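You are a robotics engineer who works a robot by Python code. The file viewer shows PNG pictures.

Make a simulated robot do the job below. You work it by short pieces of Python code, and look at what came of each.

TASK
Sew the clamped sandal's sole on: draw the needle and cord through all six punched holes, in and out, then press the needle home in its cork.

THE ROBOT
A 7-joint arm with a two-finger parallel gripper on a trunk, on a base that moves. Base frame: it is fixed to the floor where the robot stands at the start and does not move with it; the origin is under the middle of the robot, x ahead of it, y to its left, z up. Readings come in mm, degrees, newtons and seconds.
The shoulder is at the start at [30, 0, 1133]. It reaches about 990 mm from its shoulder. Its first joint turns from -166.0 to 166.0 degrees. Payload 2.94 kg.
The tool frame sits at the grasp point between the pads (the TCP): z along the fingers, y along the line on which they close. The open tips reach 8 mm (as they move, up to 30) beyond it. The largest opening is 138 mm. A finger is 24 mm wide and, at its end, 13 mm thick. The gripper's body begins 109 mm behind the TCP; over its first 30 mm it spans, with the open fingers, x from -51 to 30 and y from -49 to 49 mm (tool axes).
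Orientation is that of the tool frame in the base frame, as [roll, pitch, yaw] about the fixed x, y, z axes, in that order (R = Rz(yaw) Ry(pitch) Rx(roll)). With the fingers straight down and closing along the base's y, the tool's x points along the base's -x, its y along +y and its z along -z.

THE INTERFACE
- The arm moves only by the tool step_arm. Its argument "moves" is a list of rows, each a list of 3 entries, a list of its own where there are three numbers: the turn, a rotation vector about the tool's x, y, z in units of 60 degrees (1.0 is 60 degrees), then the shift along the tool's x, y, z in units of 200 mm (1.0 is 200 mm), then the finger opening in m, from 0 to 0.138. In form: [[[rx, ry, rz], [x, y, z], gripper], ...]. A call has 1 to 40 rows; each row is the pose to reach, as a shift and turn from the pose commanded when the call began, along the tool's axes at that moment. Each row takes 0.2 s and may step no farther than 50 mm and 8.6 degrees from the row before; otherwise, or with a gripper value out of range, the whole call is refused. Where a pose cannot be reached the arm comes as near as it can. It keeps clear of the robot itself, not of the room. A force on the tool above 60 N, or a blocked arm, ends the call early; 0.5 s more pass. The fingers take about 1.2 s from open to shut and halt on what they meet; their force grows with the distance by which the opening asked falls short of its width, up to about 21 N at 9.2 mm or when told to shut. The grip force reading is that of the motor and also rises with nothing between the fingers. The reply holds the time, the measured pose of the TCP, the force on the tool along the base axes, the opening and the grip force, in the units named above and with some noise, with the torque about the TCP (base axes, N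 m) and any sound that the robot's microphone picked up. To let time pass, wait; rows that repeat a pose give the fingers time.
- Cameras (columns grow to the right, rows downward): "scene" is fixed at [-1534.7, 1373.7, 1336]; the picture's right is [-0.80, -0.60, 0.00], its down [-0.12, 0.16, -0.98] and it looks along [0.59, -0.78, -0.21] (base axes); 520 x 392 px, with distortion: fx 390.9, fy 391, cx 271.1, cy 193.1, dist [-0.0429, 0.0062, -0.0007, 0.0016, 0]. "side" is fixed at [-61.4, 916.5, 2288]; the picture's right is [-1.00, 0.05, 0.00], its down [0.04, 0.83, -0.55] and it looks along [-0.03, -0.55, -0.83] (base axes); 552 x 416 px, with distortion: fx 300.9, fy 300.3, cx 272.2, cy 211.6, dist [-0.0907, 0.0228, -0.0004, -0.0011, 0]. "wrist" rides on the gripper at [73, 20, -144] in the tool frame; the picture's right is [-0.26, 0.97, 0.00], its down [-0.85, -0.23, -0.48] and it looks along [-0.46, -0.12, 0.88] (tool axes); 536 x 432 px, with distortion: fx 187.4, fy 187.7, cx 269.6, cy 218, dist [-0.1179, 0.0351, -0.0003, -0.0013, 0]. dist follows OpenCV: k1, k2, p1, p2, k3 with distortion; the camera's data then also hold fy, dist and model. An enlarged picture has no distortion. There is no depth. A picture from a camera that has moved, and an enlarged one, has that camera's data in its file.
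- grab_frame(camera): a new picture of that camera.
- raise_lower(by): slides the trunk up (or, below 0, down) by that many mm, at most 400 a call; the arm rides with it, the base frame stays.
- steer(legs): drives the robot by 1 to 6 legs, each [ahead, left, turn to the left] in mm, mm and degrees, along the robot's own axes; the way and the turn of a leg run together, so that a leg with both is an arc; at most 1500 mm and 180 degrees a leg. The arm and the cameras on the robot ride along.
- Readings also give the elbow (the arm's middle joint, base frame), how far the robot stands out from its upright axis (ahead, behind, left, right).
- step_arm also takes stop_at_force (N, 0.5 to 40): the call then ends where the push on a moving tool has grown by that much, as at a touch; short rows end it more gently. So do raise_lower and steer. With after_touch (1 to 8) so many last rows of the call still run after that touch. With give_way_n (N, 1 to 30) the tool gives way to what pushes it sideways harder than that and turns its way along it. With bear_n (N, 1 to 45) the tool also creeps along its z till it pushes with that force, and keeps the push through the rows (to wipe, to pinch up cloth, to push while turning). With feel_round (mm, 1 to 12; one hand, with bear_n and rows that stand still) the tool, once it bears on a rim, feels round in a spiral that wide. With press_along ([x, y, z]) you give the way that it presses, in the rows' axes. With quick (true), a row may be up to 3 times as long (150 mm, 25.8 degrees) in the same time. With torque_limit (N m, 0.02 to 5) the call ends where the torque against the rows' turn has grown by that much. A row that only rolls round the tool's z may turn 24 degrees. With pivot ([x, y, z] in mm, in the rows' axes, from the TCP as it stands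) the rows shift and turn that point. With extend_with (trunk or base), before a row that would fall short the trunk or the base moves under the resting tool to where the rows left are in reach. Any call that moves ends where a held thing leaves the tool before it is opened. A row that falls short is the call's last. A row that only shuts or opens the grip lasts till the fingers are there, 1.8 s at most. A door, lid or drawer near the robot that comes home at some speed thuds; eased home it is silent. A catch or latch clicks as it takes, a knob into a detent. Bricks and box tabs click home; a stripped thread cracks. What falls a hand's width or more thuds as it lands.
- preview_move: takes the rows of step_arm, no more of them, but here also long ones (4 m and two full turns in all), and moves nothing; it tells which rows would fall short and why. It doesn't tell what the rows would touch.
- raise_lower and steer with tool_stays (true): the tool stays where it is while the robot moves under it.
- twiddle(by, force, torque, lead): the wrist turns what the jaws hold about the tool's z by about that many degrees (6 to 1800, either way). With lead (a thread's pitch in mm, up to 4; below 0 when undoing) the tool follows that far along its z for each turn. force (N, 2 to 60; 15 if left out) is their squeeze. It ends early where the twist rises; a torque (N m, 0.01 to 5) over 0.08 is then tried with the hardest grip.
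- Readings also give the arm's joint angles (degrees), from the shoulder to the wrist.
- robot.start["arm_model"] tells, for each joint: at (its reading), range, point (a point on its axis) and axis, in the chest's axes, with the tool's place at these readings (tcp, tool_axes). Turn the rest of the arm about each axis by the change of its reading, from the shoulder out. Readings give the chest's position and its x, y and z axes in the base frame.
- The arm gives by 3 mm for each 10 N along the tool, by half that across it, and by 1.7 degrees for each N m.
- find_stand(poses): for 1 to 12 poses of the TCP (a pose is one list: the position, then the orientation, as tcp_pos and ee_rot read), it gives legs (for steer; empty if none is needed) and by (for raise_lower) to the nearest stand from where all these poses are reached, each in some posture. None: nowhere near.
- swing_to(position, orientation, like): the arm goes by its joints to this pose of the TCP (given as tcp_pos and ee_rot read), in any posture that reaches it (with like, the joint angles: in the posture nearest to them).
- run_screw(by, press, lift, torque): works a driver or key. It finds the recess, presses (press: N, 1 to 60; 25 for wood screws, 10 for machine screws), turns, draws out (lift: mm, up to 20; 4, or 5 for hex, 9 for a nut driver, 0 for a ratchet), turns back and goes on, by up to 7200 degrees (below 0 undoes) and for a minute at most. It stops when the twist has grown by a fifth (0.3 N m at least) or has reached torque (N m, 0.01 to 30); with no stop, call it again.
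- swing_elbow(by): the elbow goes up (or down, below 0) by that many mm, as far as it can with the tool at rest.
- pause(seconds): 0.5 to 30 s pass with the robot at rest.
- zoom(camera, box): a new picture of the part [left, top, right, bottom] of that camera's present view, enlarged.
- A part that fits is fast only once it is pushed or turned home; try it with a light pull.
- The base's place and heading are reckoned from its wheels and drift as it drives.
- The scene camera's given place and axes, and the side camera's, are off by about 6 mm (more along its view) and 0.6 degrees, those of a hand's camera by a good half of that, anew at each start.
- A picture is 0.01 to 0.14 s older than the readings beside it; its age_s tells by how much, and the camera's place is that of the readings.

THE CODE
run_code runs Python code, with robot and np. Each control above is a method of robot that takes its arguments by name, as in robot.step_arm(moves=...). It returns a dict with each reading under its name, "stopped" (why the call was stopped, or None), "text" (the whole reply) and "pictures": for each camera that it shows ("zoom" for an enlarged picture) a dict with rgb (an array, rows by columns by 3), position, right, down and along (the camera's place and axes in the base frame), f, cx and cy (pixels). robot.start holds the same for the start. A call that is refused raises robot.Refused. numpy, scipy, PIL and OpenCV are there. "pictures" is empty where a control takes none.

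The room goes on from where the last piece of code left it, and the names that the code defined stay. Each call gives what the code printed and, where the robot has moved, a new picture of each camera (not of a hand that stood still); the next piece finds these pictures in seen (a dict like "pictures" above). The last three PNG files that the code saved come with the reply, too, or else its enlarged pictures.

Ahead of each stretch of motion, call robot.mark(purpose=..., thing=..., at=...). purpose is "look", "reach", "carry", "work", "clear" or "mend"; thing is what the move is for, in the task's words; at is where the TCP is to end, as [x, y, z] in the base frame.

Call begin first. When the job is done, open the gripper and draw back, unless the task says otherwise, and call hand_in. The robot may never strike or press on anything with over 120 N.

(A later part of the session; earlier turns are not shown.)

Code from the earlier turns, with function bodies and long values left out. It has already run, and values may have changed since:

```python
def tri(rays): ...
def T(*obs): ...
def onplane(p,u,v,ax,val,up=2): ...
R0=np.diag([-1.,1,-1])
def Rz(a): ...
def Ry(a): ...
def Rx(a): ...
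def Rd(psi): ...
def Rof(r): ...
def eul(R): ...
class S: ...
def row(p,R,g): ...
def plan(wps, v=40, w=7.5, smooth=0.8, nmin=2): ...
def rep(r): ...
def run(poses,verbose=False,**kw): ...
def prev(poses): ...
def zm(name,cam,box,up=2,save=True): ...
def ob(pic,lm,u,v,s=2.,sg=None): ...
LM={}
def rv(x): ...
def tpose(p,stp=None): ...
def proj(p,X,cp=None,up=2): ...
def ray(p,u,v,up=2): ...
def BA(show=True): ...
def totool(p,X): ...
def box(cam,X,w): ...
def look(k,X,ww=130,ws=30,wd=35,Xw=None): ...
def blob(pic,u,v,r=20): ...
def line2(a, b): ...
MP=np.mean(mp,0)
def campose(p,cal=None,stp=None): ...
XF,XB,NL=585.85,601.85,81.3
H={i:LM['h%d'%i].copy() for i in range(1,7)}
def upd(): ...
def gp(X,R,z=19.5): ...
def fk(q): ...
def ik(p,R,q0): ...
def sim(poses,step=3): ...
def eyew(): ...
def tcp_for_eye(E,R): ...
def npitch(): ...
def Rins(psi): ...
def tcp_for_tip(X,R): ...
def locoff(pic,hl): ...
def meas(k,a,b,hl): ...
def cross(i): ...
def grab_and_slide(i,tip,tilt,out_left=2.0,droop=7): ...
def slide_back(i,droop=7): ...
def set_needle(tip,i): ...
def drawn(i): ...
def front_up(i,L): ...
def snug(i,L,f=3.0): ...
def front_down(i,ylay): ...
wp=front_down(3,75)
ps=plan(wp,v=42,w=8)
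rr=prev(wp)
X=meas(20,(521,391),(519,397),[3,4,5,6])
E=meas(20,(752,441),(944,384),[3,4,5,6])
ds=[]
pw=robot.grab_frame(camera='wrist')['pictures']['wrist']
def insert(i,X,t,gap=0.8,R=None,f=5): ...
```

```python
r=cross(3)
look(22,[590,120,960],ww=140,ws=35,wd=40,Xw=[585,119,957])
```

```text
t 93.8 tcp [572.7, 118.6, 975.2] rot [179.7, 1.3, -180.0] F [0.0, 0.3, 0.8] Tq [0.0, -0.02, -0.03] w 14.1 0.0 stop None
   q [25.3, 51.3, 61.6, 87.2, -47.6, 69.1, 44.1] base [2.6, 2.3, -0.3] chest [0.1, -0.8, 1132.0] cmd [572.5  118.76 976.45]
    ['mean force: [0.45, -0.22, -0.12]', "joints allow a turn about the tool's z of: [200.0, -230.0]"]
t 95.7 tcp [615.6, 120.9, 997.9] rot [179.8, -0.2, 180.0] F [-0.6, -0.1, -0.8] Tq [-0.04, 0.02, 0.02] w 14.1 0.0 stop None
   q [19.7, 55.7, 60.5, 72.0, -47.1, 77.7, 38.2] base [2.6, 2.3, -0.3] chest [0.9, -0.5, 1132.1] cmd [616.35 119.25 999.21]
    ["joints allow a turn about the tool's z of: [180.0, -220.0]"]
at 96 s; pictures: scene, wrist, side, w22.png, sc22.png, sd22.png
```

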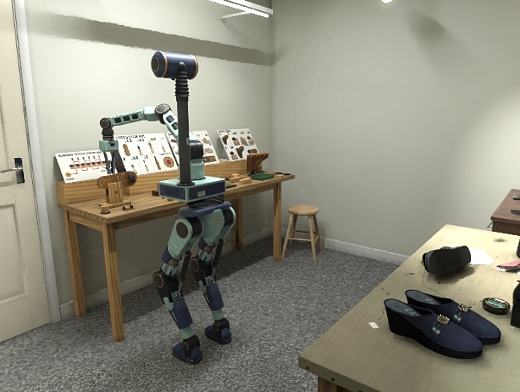

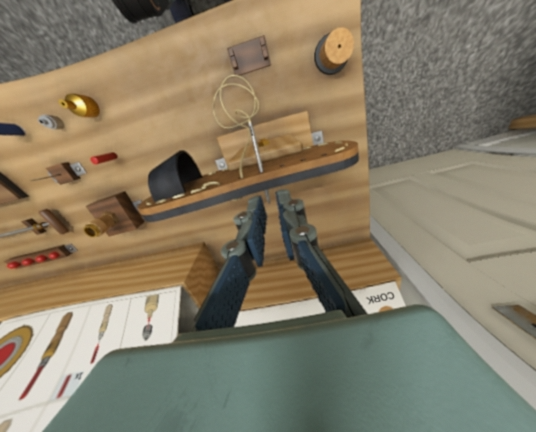

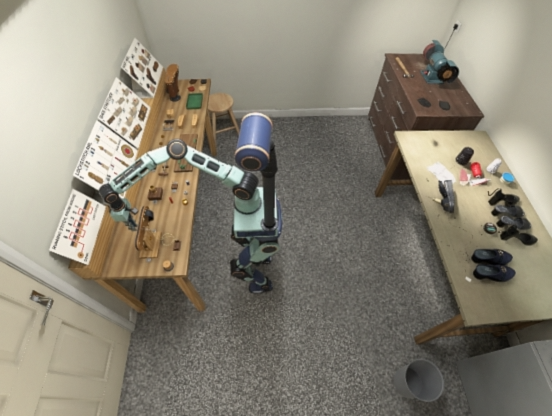

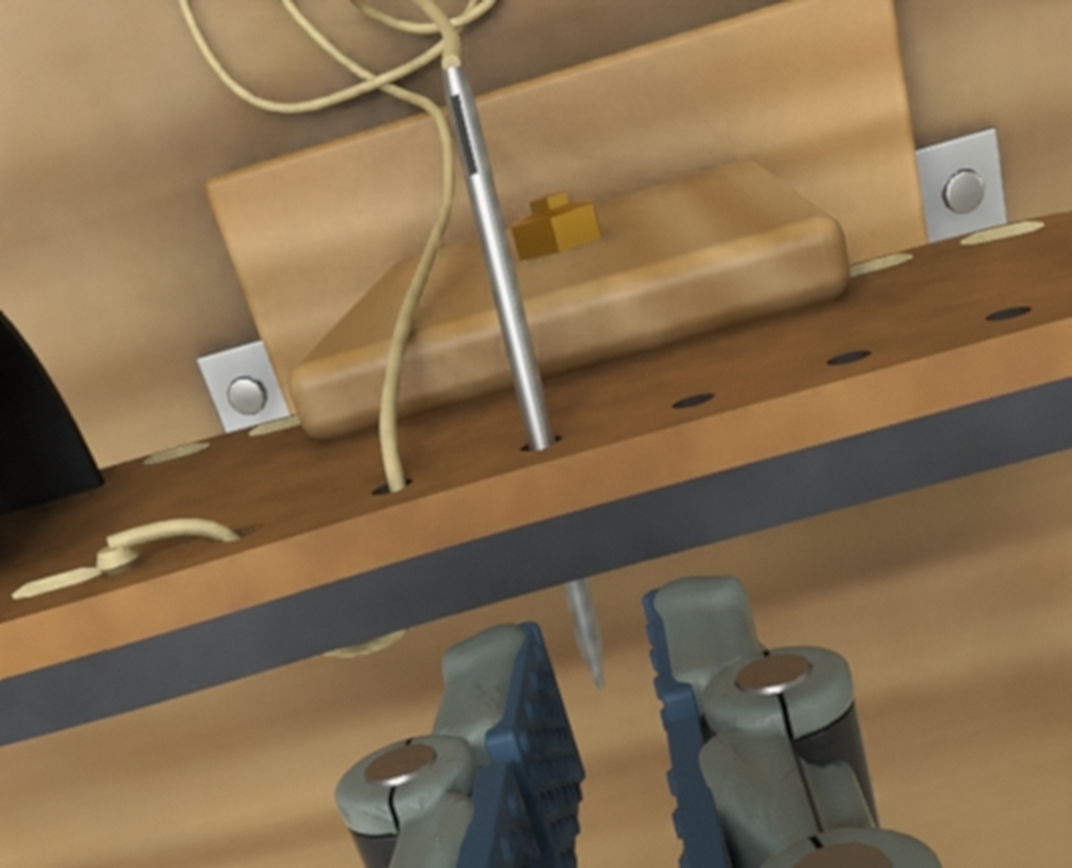

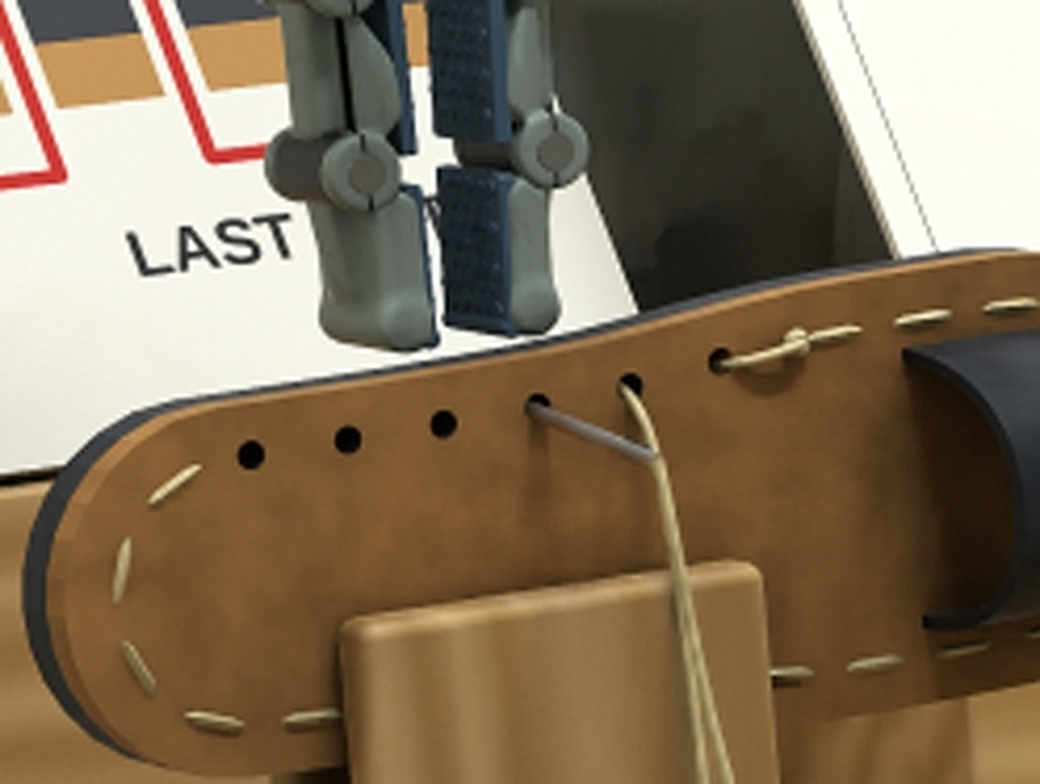

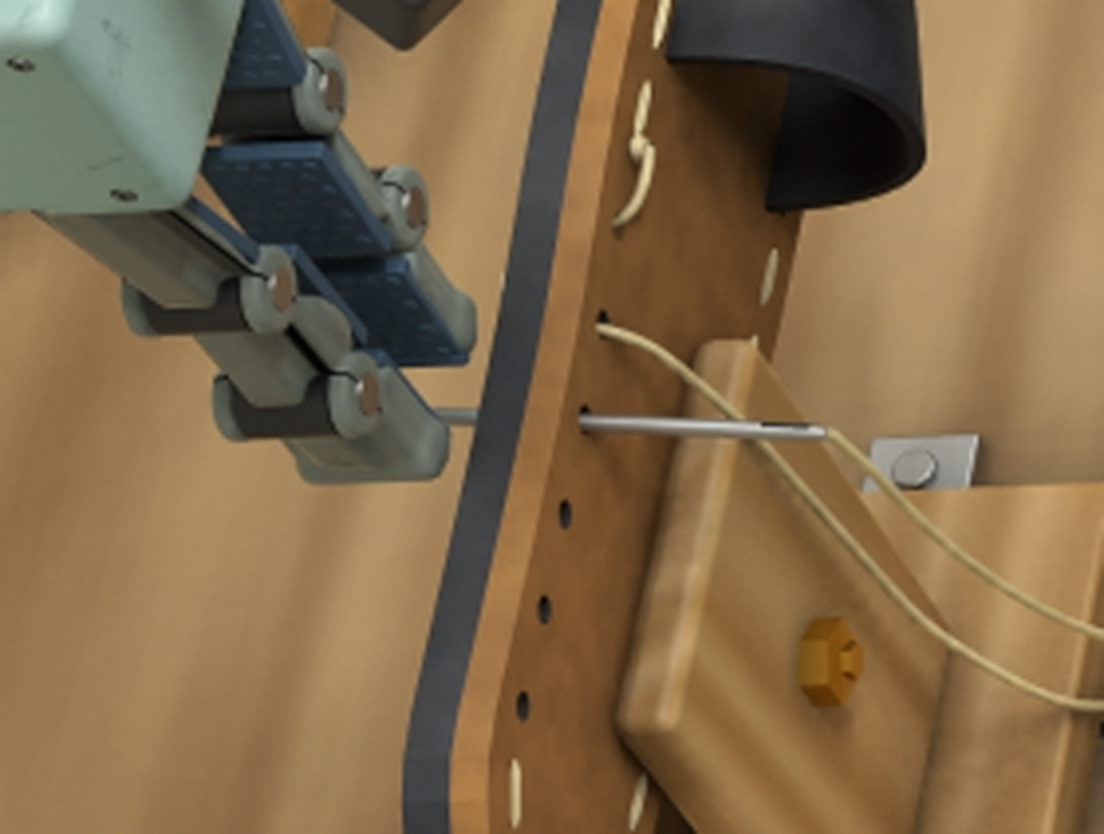

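```python
def from_eye(E,i):
    c=np.array([(XF+XB)/2,H[i][1],H[i][2]]);d=(c-E)/np.linalg.norm(c-E);return E+d*NL,np.degrees(np.arcsin(d[2]))
E=meas(22,(657,460),(827,433),[4,5,6]);tip,tilt=from_eye(E,3);print(tip,tilt)
assert 617<tip[0]<625 and 0<tilt<9
r=grab_and_slide(3,tip,tilt)
zm('sd23a','side',box('side',[600,120,960],35))
```

```text
off [-0.09 -1.37] [-0.74  1.54] X [540.59 120.98 951.21] [0.0, 0.0] tool [74.84 -0.08 46.96]
[621.34 118.36 960.32] 6.433145393347887
grip [615.25 118.81 979.13] pull 43.300374184529005
t 97.3 tcp [614.9, 119.6, 978.7] rot [179.8, -0.1, 180.0] F [0.2, 0.7, -0.6] Tq [-0.01, 0.0, 0.02] w 14.1 0.0 stop None
   q [19.9, 56.4, 59.4, 73.8, -47.7, 75.2, 38.8] base [2.6, 2.3, -0.3] chest [0.8, -0.5, 1132.1] cmd [615.25 118.81 979.13]
    ["joints allow a turn about the tool's z of: [190.0, -220.0]"]
t 98.1 tcp [614.9, 119.2, 978.4] rot [179.8, -0.1, 180.0] F [0.4, -0.3, -0.7] Tq [-0.01, -0.04, 0.04] w 2.8 17.9 stop None
   q [19.9, 56.4, 59.4, 73.8, -47.7, 75.2, 38.8] base [2.6, 2.3, -0.3] chest [0.8, -0.5, 1132.1] cmd [615.25 118.81 979.13]
    ['mean force: [-0.11, -0.22, -0.22]', "joints allow a turn about the tool's z of: [190.0, -220.0]"]
t 99.8 tcp [658.5, 119.6, 982.9] rot [-179.8, 0.1, 179.9] F [0.7, -1.1, 1.0] Tq [0.0, 0.0, 0.0] w 2.8 18.1 stop None
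   q [13.7, 61.2, 56.8, 59.2, -48.2, 80.5, 33.1] base [2.6, 2.3, -0.3] chest [0.7, -0.4, 1132.1] cmd [658.28 118.81 983.98]
    ["joints allow a turn about the tool's z of: [150.0, -210.0]"]
at 100 s; pictures: scene, wrist, side, sd23a.png
```

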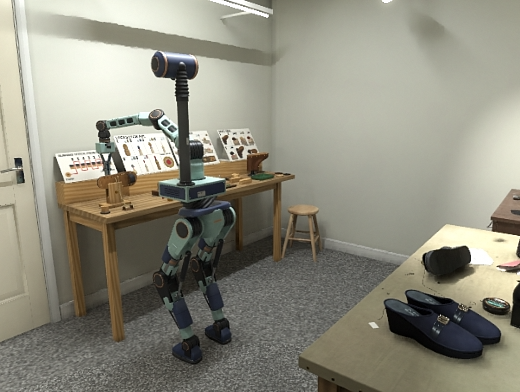

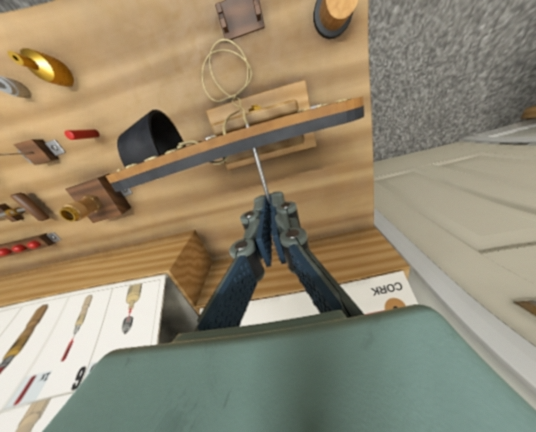

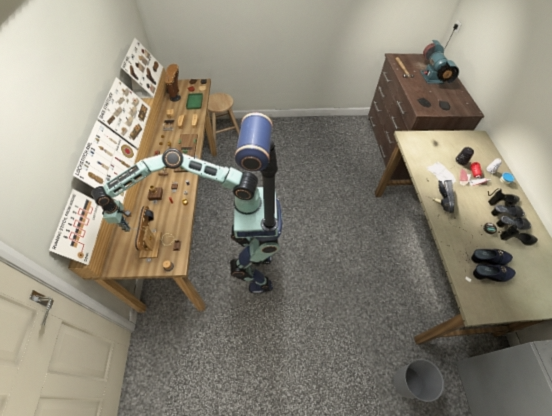

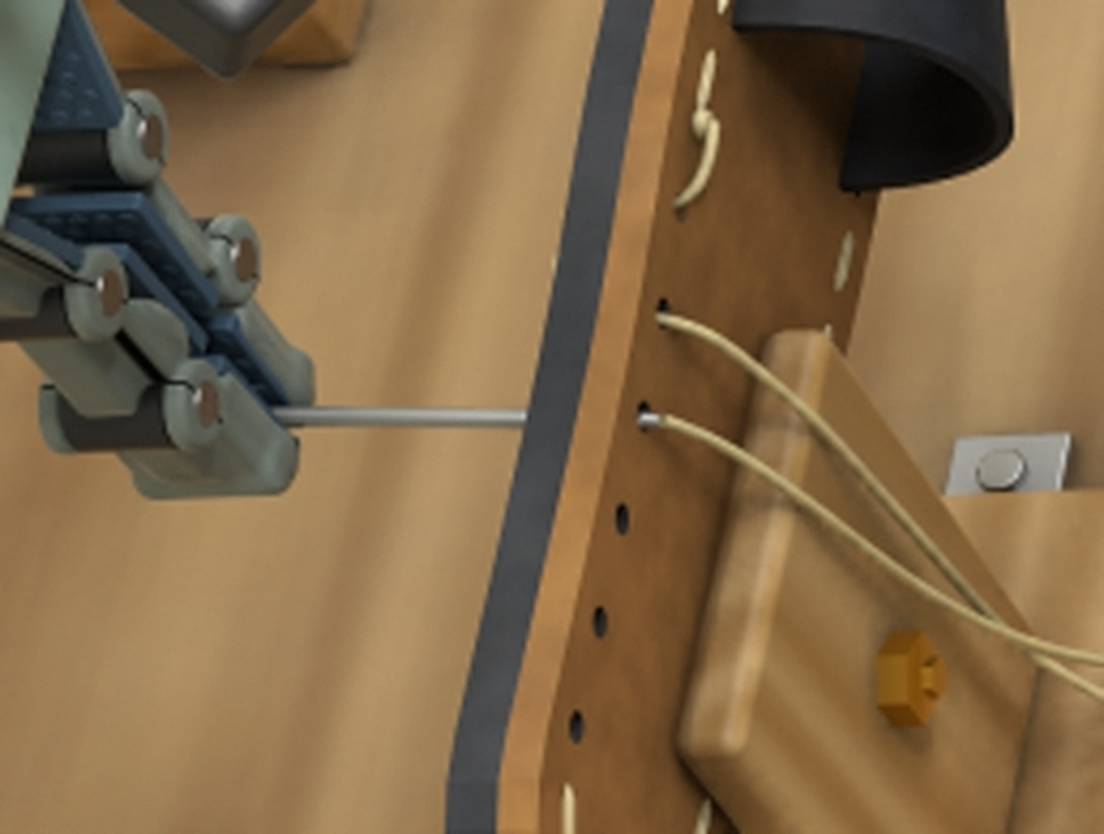

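```python
r=slide_back(3)
look(23,[622,120,957],ww=130,ws=0,wd=40,Xw=[615,119,957]);zm('sc23b','scene',[92,165,152,215]);
```

```text
t 100.5 tcp [658.5, 119.4, 982.9] rot [-179.8, 0.2, 179.9] F [0.6, 0.5, 0.4] Tq [0.03, -0.03, 0.01] w 13.8 0.0 stop None
   q [13.8, 61.1, 56.9, 59.3, -48.2, 80.4, 33.2] base [2.6, 2.3, -0.3] chest [0.8, -0.5, 1132.1] cmd [658.28 118.81 983.98]
    ['mean force: [-0.09, -0.37, -0.58]', "joints allow a turn about the tool's z of: [150.0, -210.0]"]
t 102.1 tcp [619.7, 120.6, 973.5] rot [-179.9, -6.6, -179.9] F [-0.1, -0.8, 0.2] Tq [0.0, 0.03, 0.0] w 13.8 0.0 stop None
   q [15.5, 61.4, 58.3, 62.9, -45.7, 84.4, 34.5] base [2.6, 2.3, -0.3] chest [0.0, 0.2, 1131.5] cmd [618.83 119.25 973.57]
    ["joints allow a turn about the tool's z of: [150.0, -210.0]"]
at 102 s; pictures: scene, wrist, side, w23.png, sd23.png, sc23b.png
```

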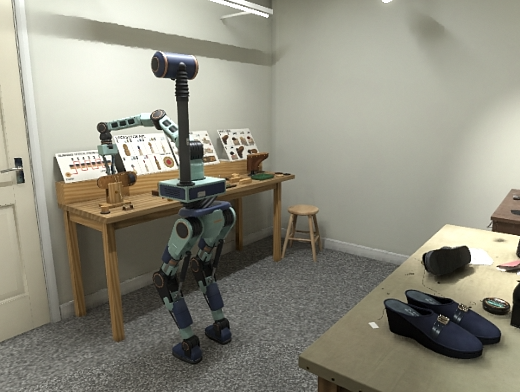

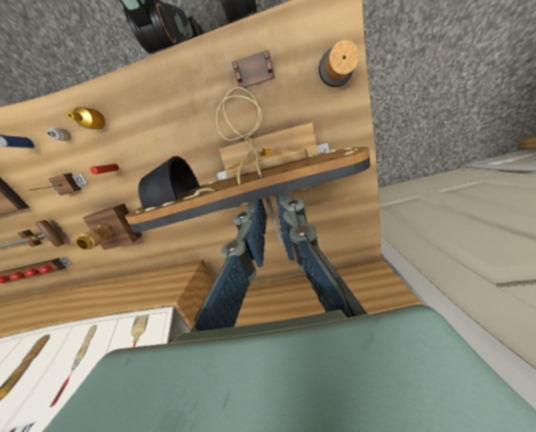

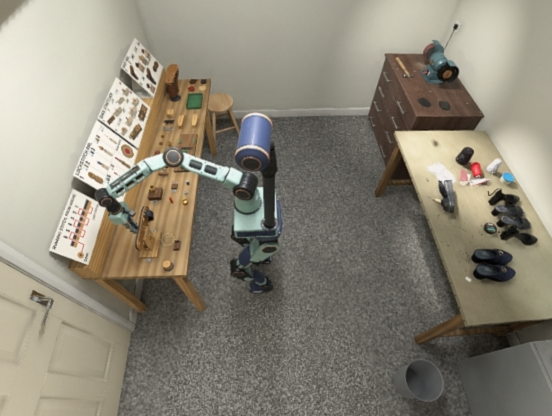

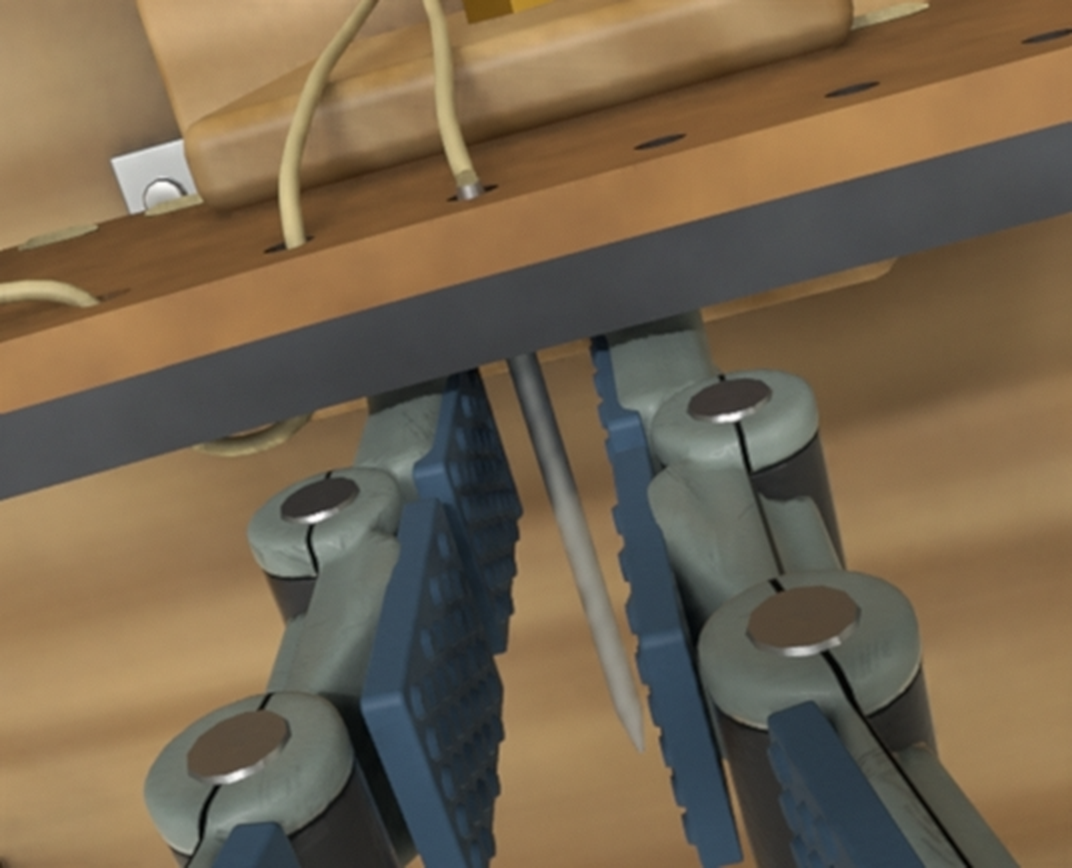

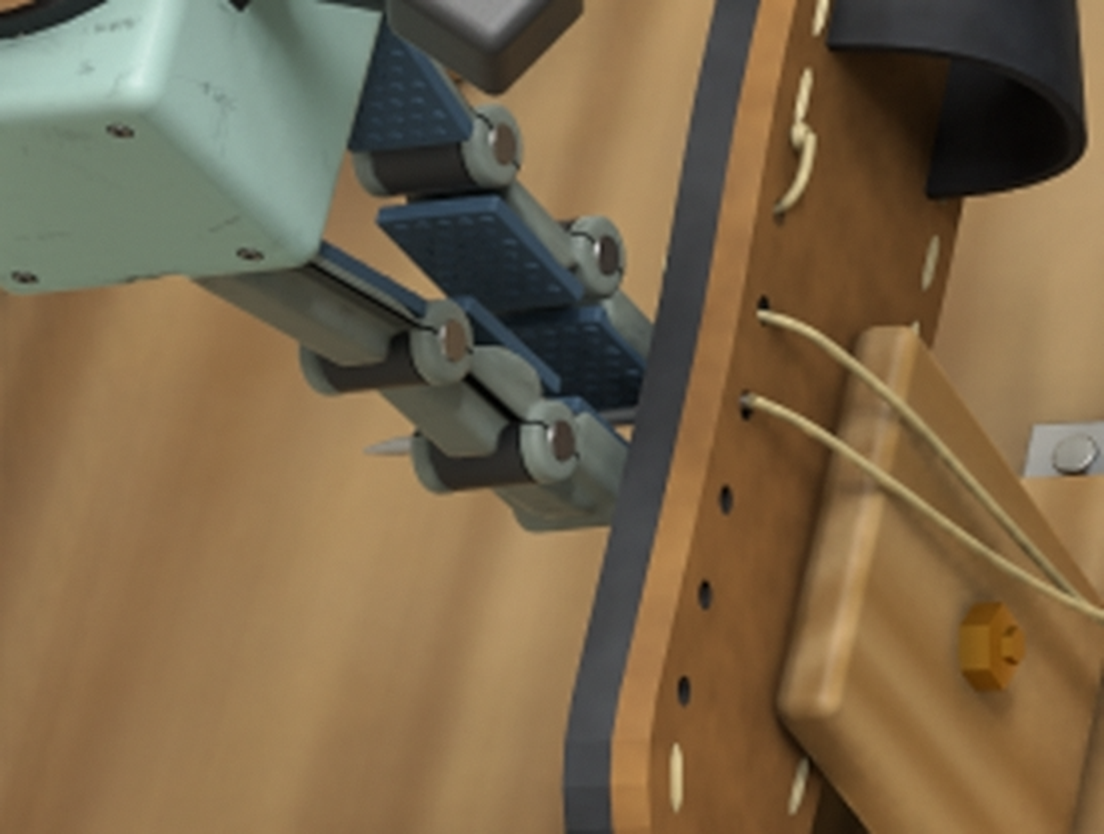

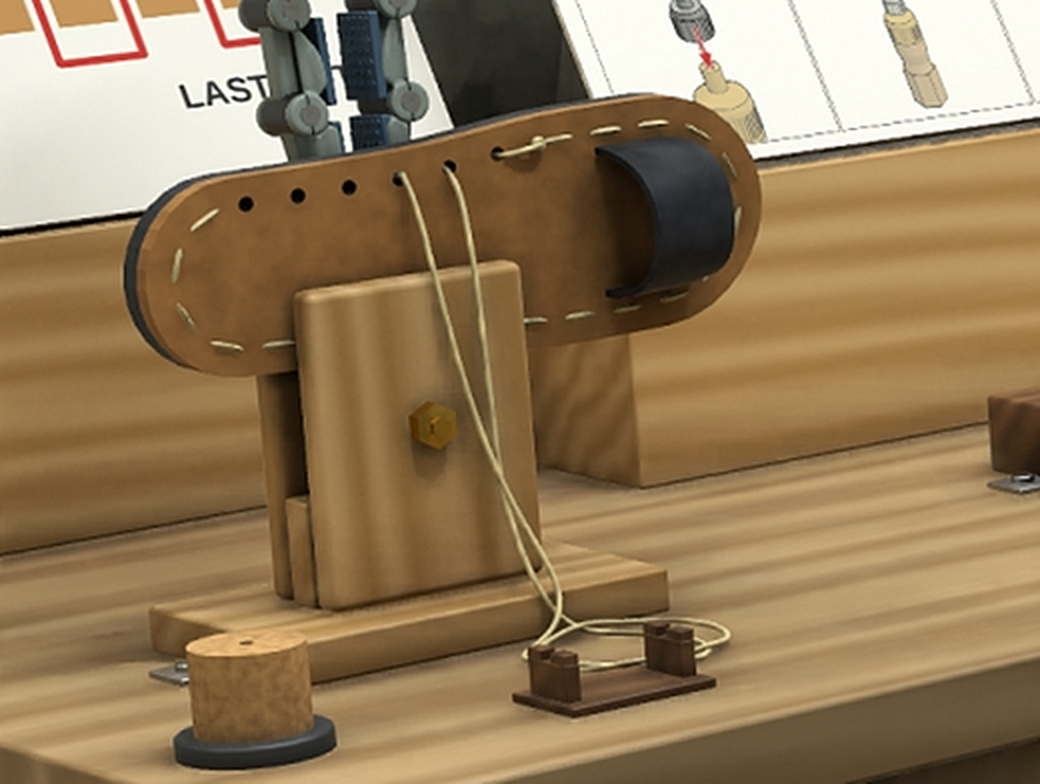

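```python
X,e=T(('w23',642,754),('sd23',362,452));print(X,e);set_needle(X,3)
r=run([(S.p,S.R,0)]);assert r['grip_width']>2
def back_top(i,L):
    y,z=H[i][1:];th=np.interp(L,[200,480,750],[28,62,96]);Rt=Ry(-th)@R0;dx=np.interp(L,[480,750],[70,55])
    return tcp_for_eye([XB+dx,y,z+np.sqrt(L**2-dx**2)],Rt),Rt,0
def back_up(i,L):
    y,z=H[i][1:];d=-S.R[:,0]
    return [(S.p+d*27,S.R,0,10),([680,y,z+40],Ry(-10)@R0,0,22),([690,y,z+170],Ry(-28)@R0,0)]+([back_top(i,480)] if L>600 else [])+[back_top(i,L)]
wp=back_up(3,550);rr=prev(wp+[back_top(3,780)])
if 'every row' in rr['text']:
    robot.mark(purpose='work',thing='draw cord through hole 3',at=back_top(3,776)[0].tolist())
    r=run(plan(wp,v=42,w=8,smooth=0.6));print(drawn(3))
    look(24,[575,115,900],ww=0,ws=55,wd=50)
```

```text
[664.63 119.96 946.48] [0.4, 0.4]
tip [-47.74   0.    20.98] eye [33.51  0.   18.11] pitch 2.0261966176024697
t 102.9 tcp [619.8, 120.1, 973.4] rot [-179.7, -7.1, 179.9] F [0.0, -1.1, 0.1] Tq [-0.03, -0.01, 0.02] w 2.7 17.6 stop None
   q [15.0, 61.6, 58.1, 62.1, -45.8, 85.1, 34.3] base [2.6, 2.3, -0.3] chest [0.0, 0.1, 1131.5] cmd [618.83 119.25 973.57]
    ['mean force: [0.08, -0.43, 0.31]', "joints allow a turn about the tool's z of: [150.0, -210.0]"]
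every row is in reach
t 107.6 tcp [662.6, 120.5, 1539.8] rot [-179.8, 70.7, -179.8] F [0.7, 0.2, -0.3] Tq [-0.01, 0.01, 0.0] w 2.7 17.8 stop None
   q [38.6, 15.3, 76.3, 65.0, -55.6, 50.4, 39.3] base [2.6, 2.3, -0.3] chest [0.1, 0.2, 1131.5] cmd [ 661.87  119.25 1540.83]
    ["joints allow a turn about the tool's z of: [140.0, -210.0]"]
549.0506927972674
at 108 s; pictures: scene, wrist, side, sc24.png, sd24.png
```

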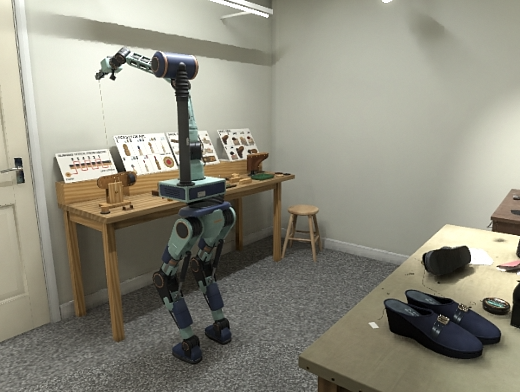

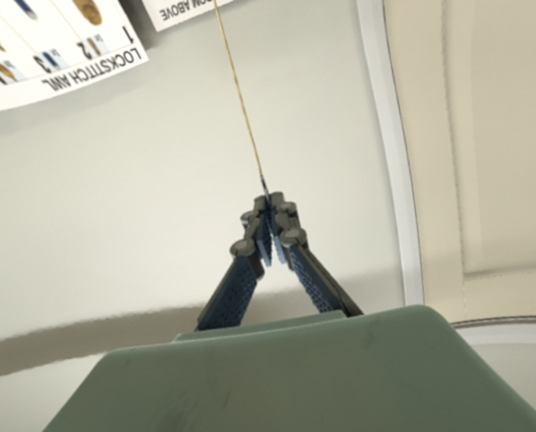

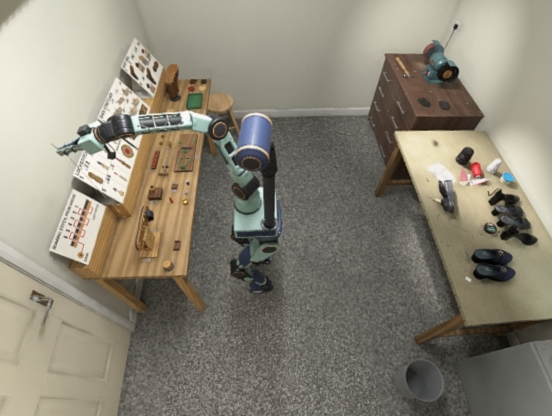

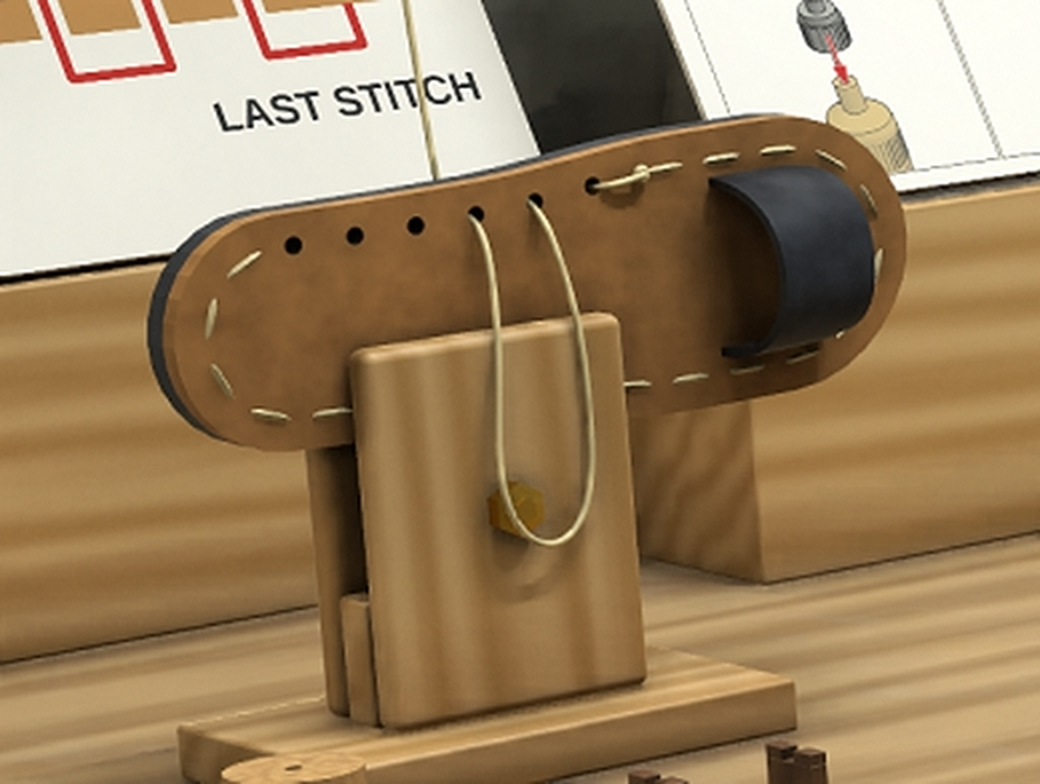

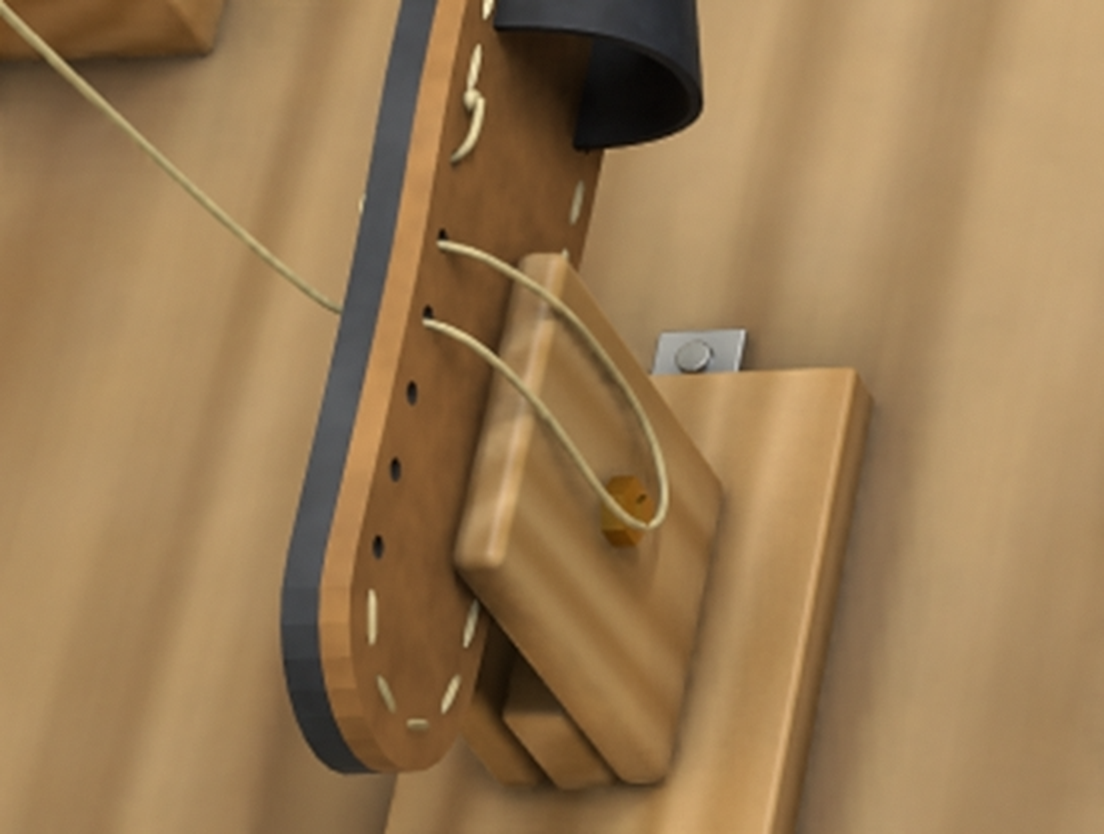

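```python
r=run(plan([back_top(3,595)],v=5,smooth=0.3),stop_at_force=2.5)
if not r['stopped']:
    r=run(plan([back_top(3,758)],v=42,smooth=0.6));print(drawn(3))
    r=snug(3,777)
look(25,[585,115,950],ww=0,ws=35,wd=40)
```

```text
t 111.2 tcp [655.7, 118.6, 1585.1] rot [179.5, 76.2, 179.6] F [0.4, -1.1, -0.9] Tq [0.01, -0.01, 0.0] w 2.7 18.1 stop None
   q [38.9, 13.4, 75.7, 62.5, -55.8, 47.7, 39.0] base [2.6, 2.3, -0.3] chest [0.0, 0.2, 1131.5] cmd [ 655.69  119.25 1585.62]
    ["joints allow a turn about the tool's z of: [140.0, -210.0]"]
t 113.0 tcp [635.4, 120.1, 1744.6] rot [1.2, 84.0, 1.2] F [0.2, -1.1, -0.1] Tq [0.0, 0.0, 0.03] w 2.7 18.3 stop None
   q [22.6, 16.2, 69.5, 44.5, -71.8, 44.4, 39.0] base [2.6, 2.3, -0.3] chest [0.1, 0.3, 1131.7] cmd [ 635.34  119.25 1744.65]
    ["joints allow a turn about the tool's z of: [130.0, -210.0]"]
757.9556826885814
t 115.4 tcp [636.2, 119.2, 1763.3] rot [1.4, 84.0, 1.4] F [-0.8, -0.4, -2.1] Tq [-0.01, 0.06, -0.02] w 2.7 17.7 stop None
   q [10.8, 20.6, 67.4, 32.9, -75.7, 49.7, 31.8] base [2.6, 2.3, -0.3] chest [0.2, 0.3, 1131.6] cmd [ 636.72  119.28 1763.64]
    ['mean force: [-0.05, -0.52, -2.33]', "joints allow a turn about the tool's z of: [140.0, -200.0]"]
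drawn 776.6638698472386
at 115 s; pictures: scene, wrist, side, sc25.png, sd25.png
```

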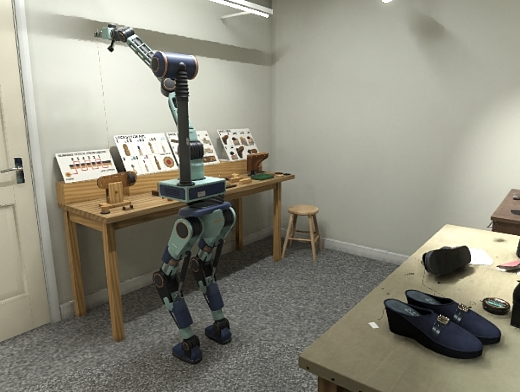

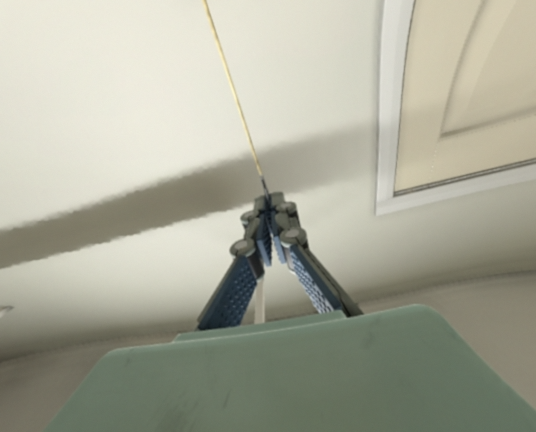

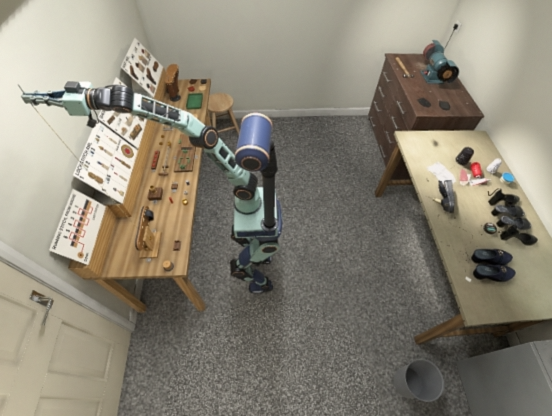

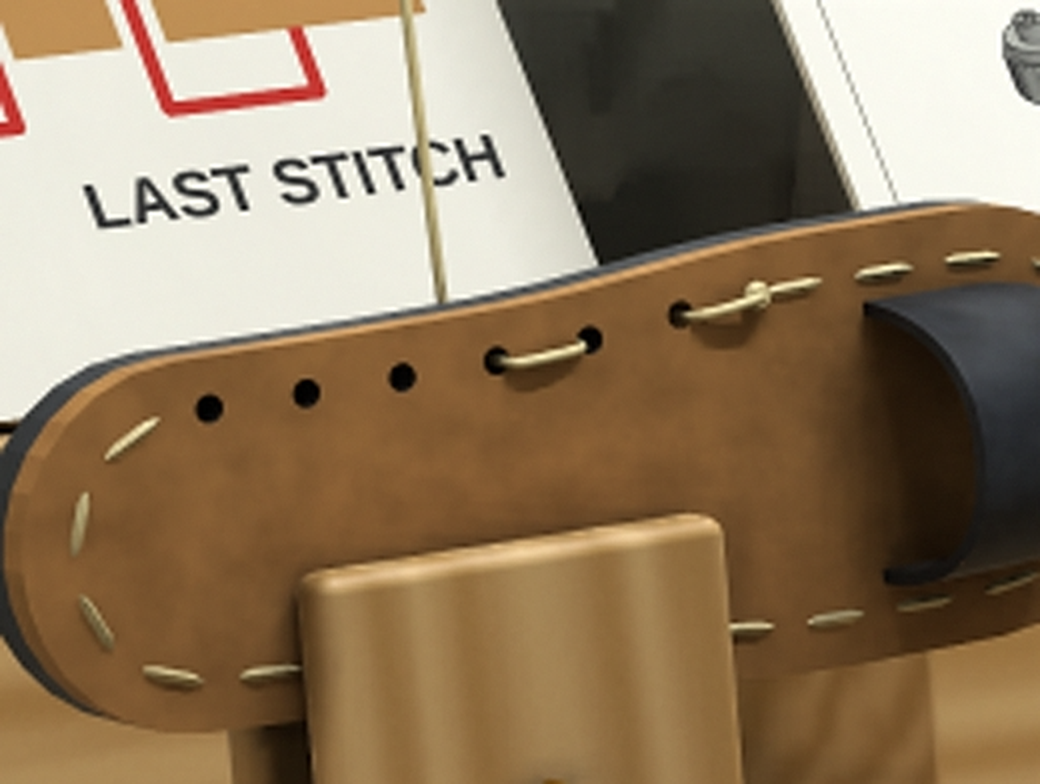

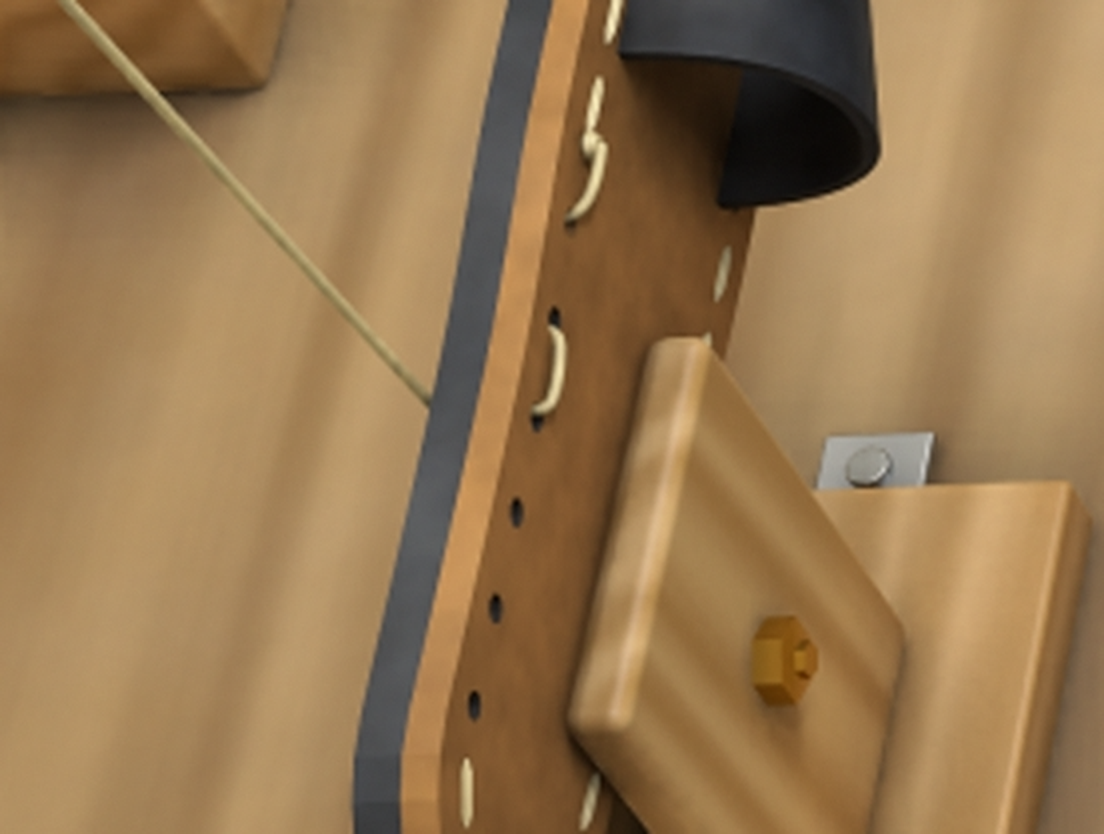

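```python
def back_down(i):
    y=H[i][1];Rn=Rins(179.9);pn=tcp_for_tip([XB+20,y,H[i][2]+12],Rn);z0=S.p[2];f=lambda a:pn[2]+(z0-pn[2])*a
    return [([675,y-12,f(.62)],Ry(-62)@R0,0),([688,y,f(.36)],Ry(-38)@Rd(40),0),([680,y+10,f(.14)],Ry(-15)@Rd(115),0),(pn+[0,3,25],Ry(0)@Rd(170),0),(pn,Rn,0,15)]
wp=back_down(4);ps=plan(wp,v=45,w=8);print(len(ps));rr=prev(wp)
if 'every row' in rr['text']:
    robot.mark(purpose='carry',thing='needle to hole 4',at=wp[-1][0].tolist())
    r=run(ps)
    look(26,[630,140,972],ww=0,ws=35,wd=45)
```

```text
35
every row is in reach
t 122.9 tcp [670.6, 140.3, 987.3] rot [-179.9, 1.8, -0.2] F [0.1, 0.5, -0.2] Tq [0.0, 0.03, 0.01] w 2.7 18.0 stop None
   q [11.1, 71.7, 74.9, 48.1, -65.5, 93.0, -144.8] base [2.6, 2.3, -0.3] chest [0.0, 0.2, 1131.3] cmd [670.3  139.98 987.84]
    ["joints allow a turn about the tool's z of: [330.0, -30.0]"]
at 123 s; pictures: scene, wrist, side, sc26.png, sd26.png
```

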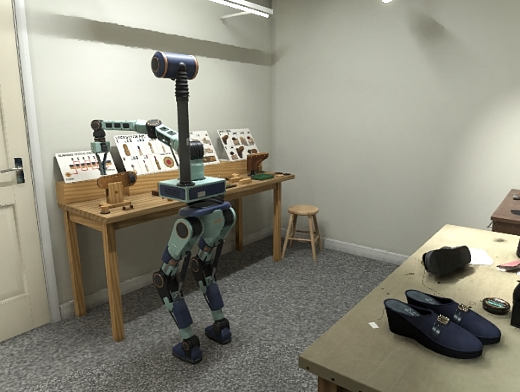

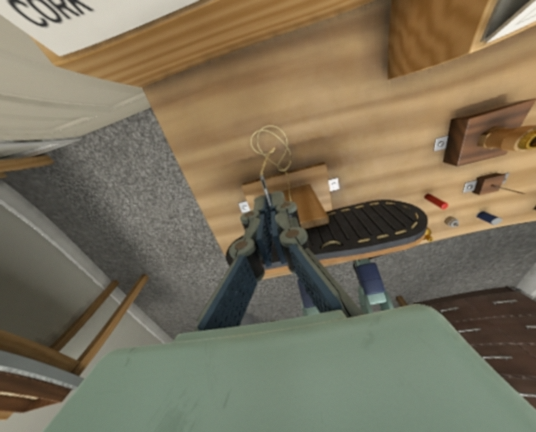

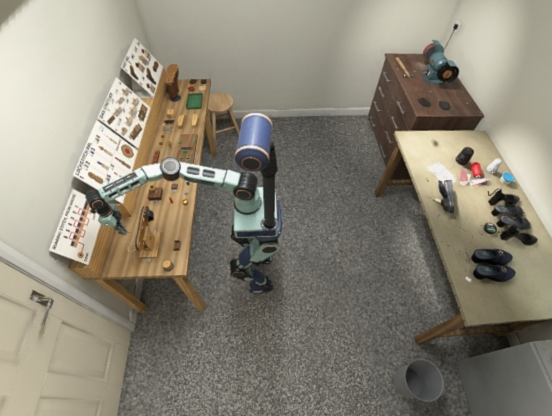

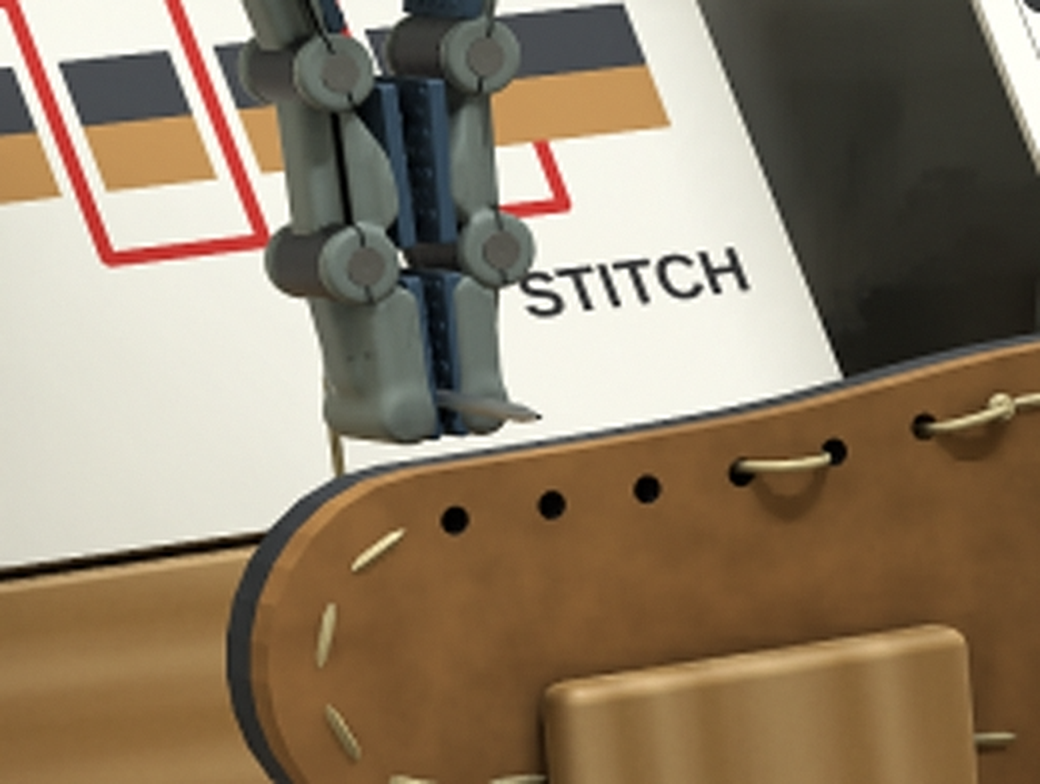

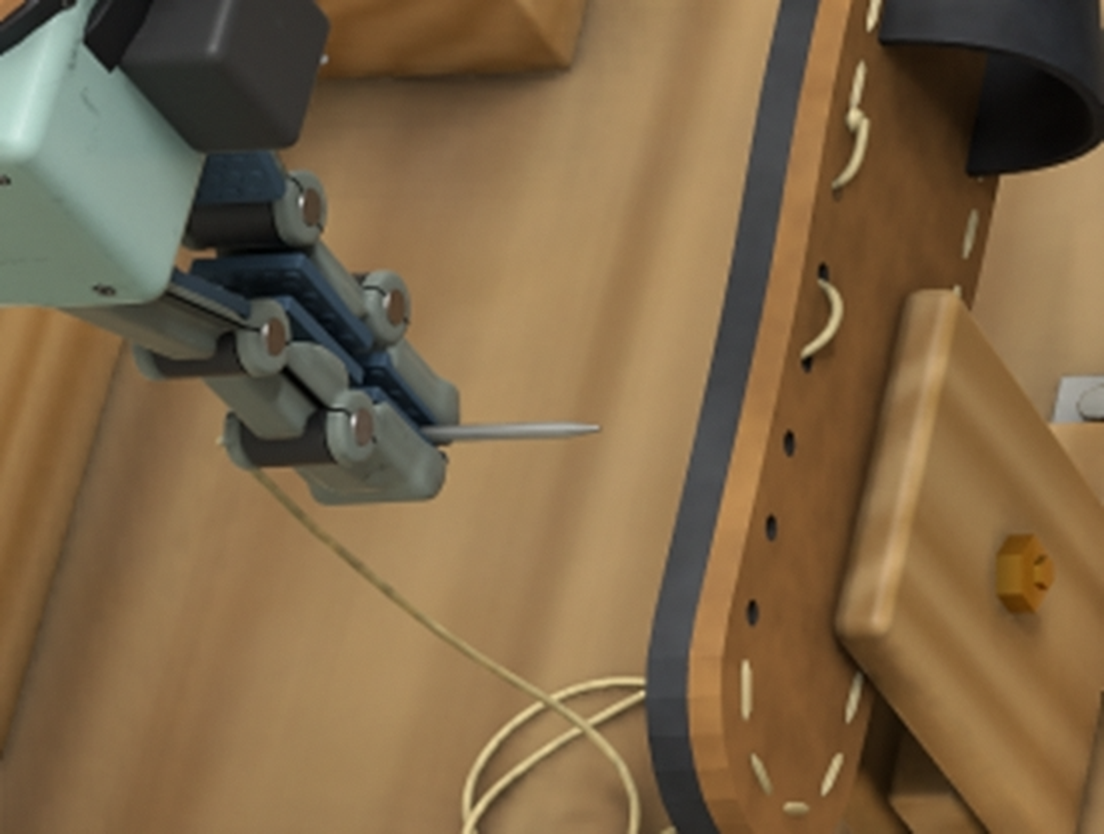

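```python
def vtcp(k,sx,pts,hl):
    ds=[]
    for (lm,sy),(a,b) in zip((('T_d3',sx),('T_d3',-sx),('T_m3',sx),('T_m3',-sx)),pts):
        oa,ob_=locoff('sc%d'%k,hl),locoff('sd%d'%k,hl)
        P,e=T(('sc%d'%k,*(np.array(a)-oa)),('sd%d'%k,*(np.array(b)-ob_)));ds.append(P-Rof(S.last)@(LM[lm]*[sx,sy,1]))
    t=np.mean(ds,0);print('visual tcp',t,'cmd',S.p);return t
X=meas(26,(542,416),(601,429),[4,5,6]);t=vtcp(26,-1,[((364,266),(362,428)),((500,250),(395,306)),((341,74),(274,339)),((483,57),(311,209))],[4,5,6]);print(H[4])
assert np.linalg.norm(X-[XB+20,H[4][1],H[4][2]+12])<3
r=insert(4,X,(t+S.p)/2)
look(27,[590,140,960],ww=0,ws=35,wd=40)
```

```text
off [ 0.84 -0.41] [-0.45  1.51] X [621.98 140.91 968.01] [0.3, 0.3] tool [-47.99  -0.41  20.81]
visual tcp [670.7  141.04 987.55] cmd [670.3  139.98 987.84]
[585.85 140.06 956.56]
[657.37 139.66 976.24] [615.67 139.66 976.24] tip ends [567.15 140.06 956.56]
t 126.2 tcp [615.9, 139.1, 974.8] rot [-180.0, 1.7, -0.2] F [0.6, -0.2, 0.7] Tq [-0.03, 0.0, -0.03] w 2.7 18.2 stop None
   q [20.9, 68.8, 77.6, 69.9, -64.6, 87.6, -133.9] base [2.6, 2.3, -0.3] chest [0.0, 0.2, 1131.2] cmd [615.67 139.66 976.24]
    ["joints allow a turn about the tool's z of: [360.0, -40.0]"]
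at 127 s; pictures: scene, wrist, side, sc27.png, sd27.png
```

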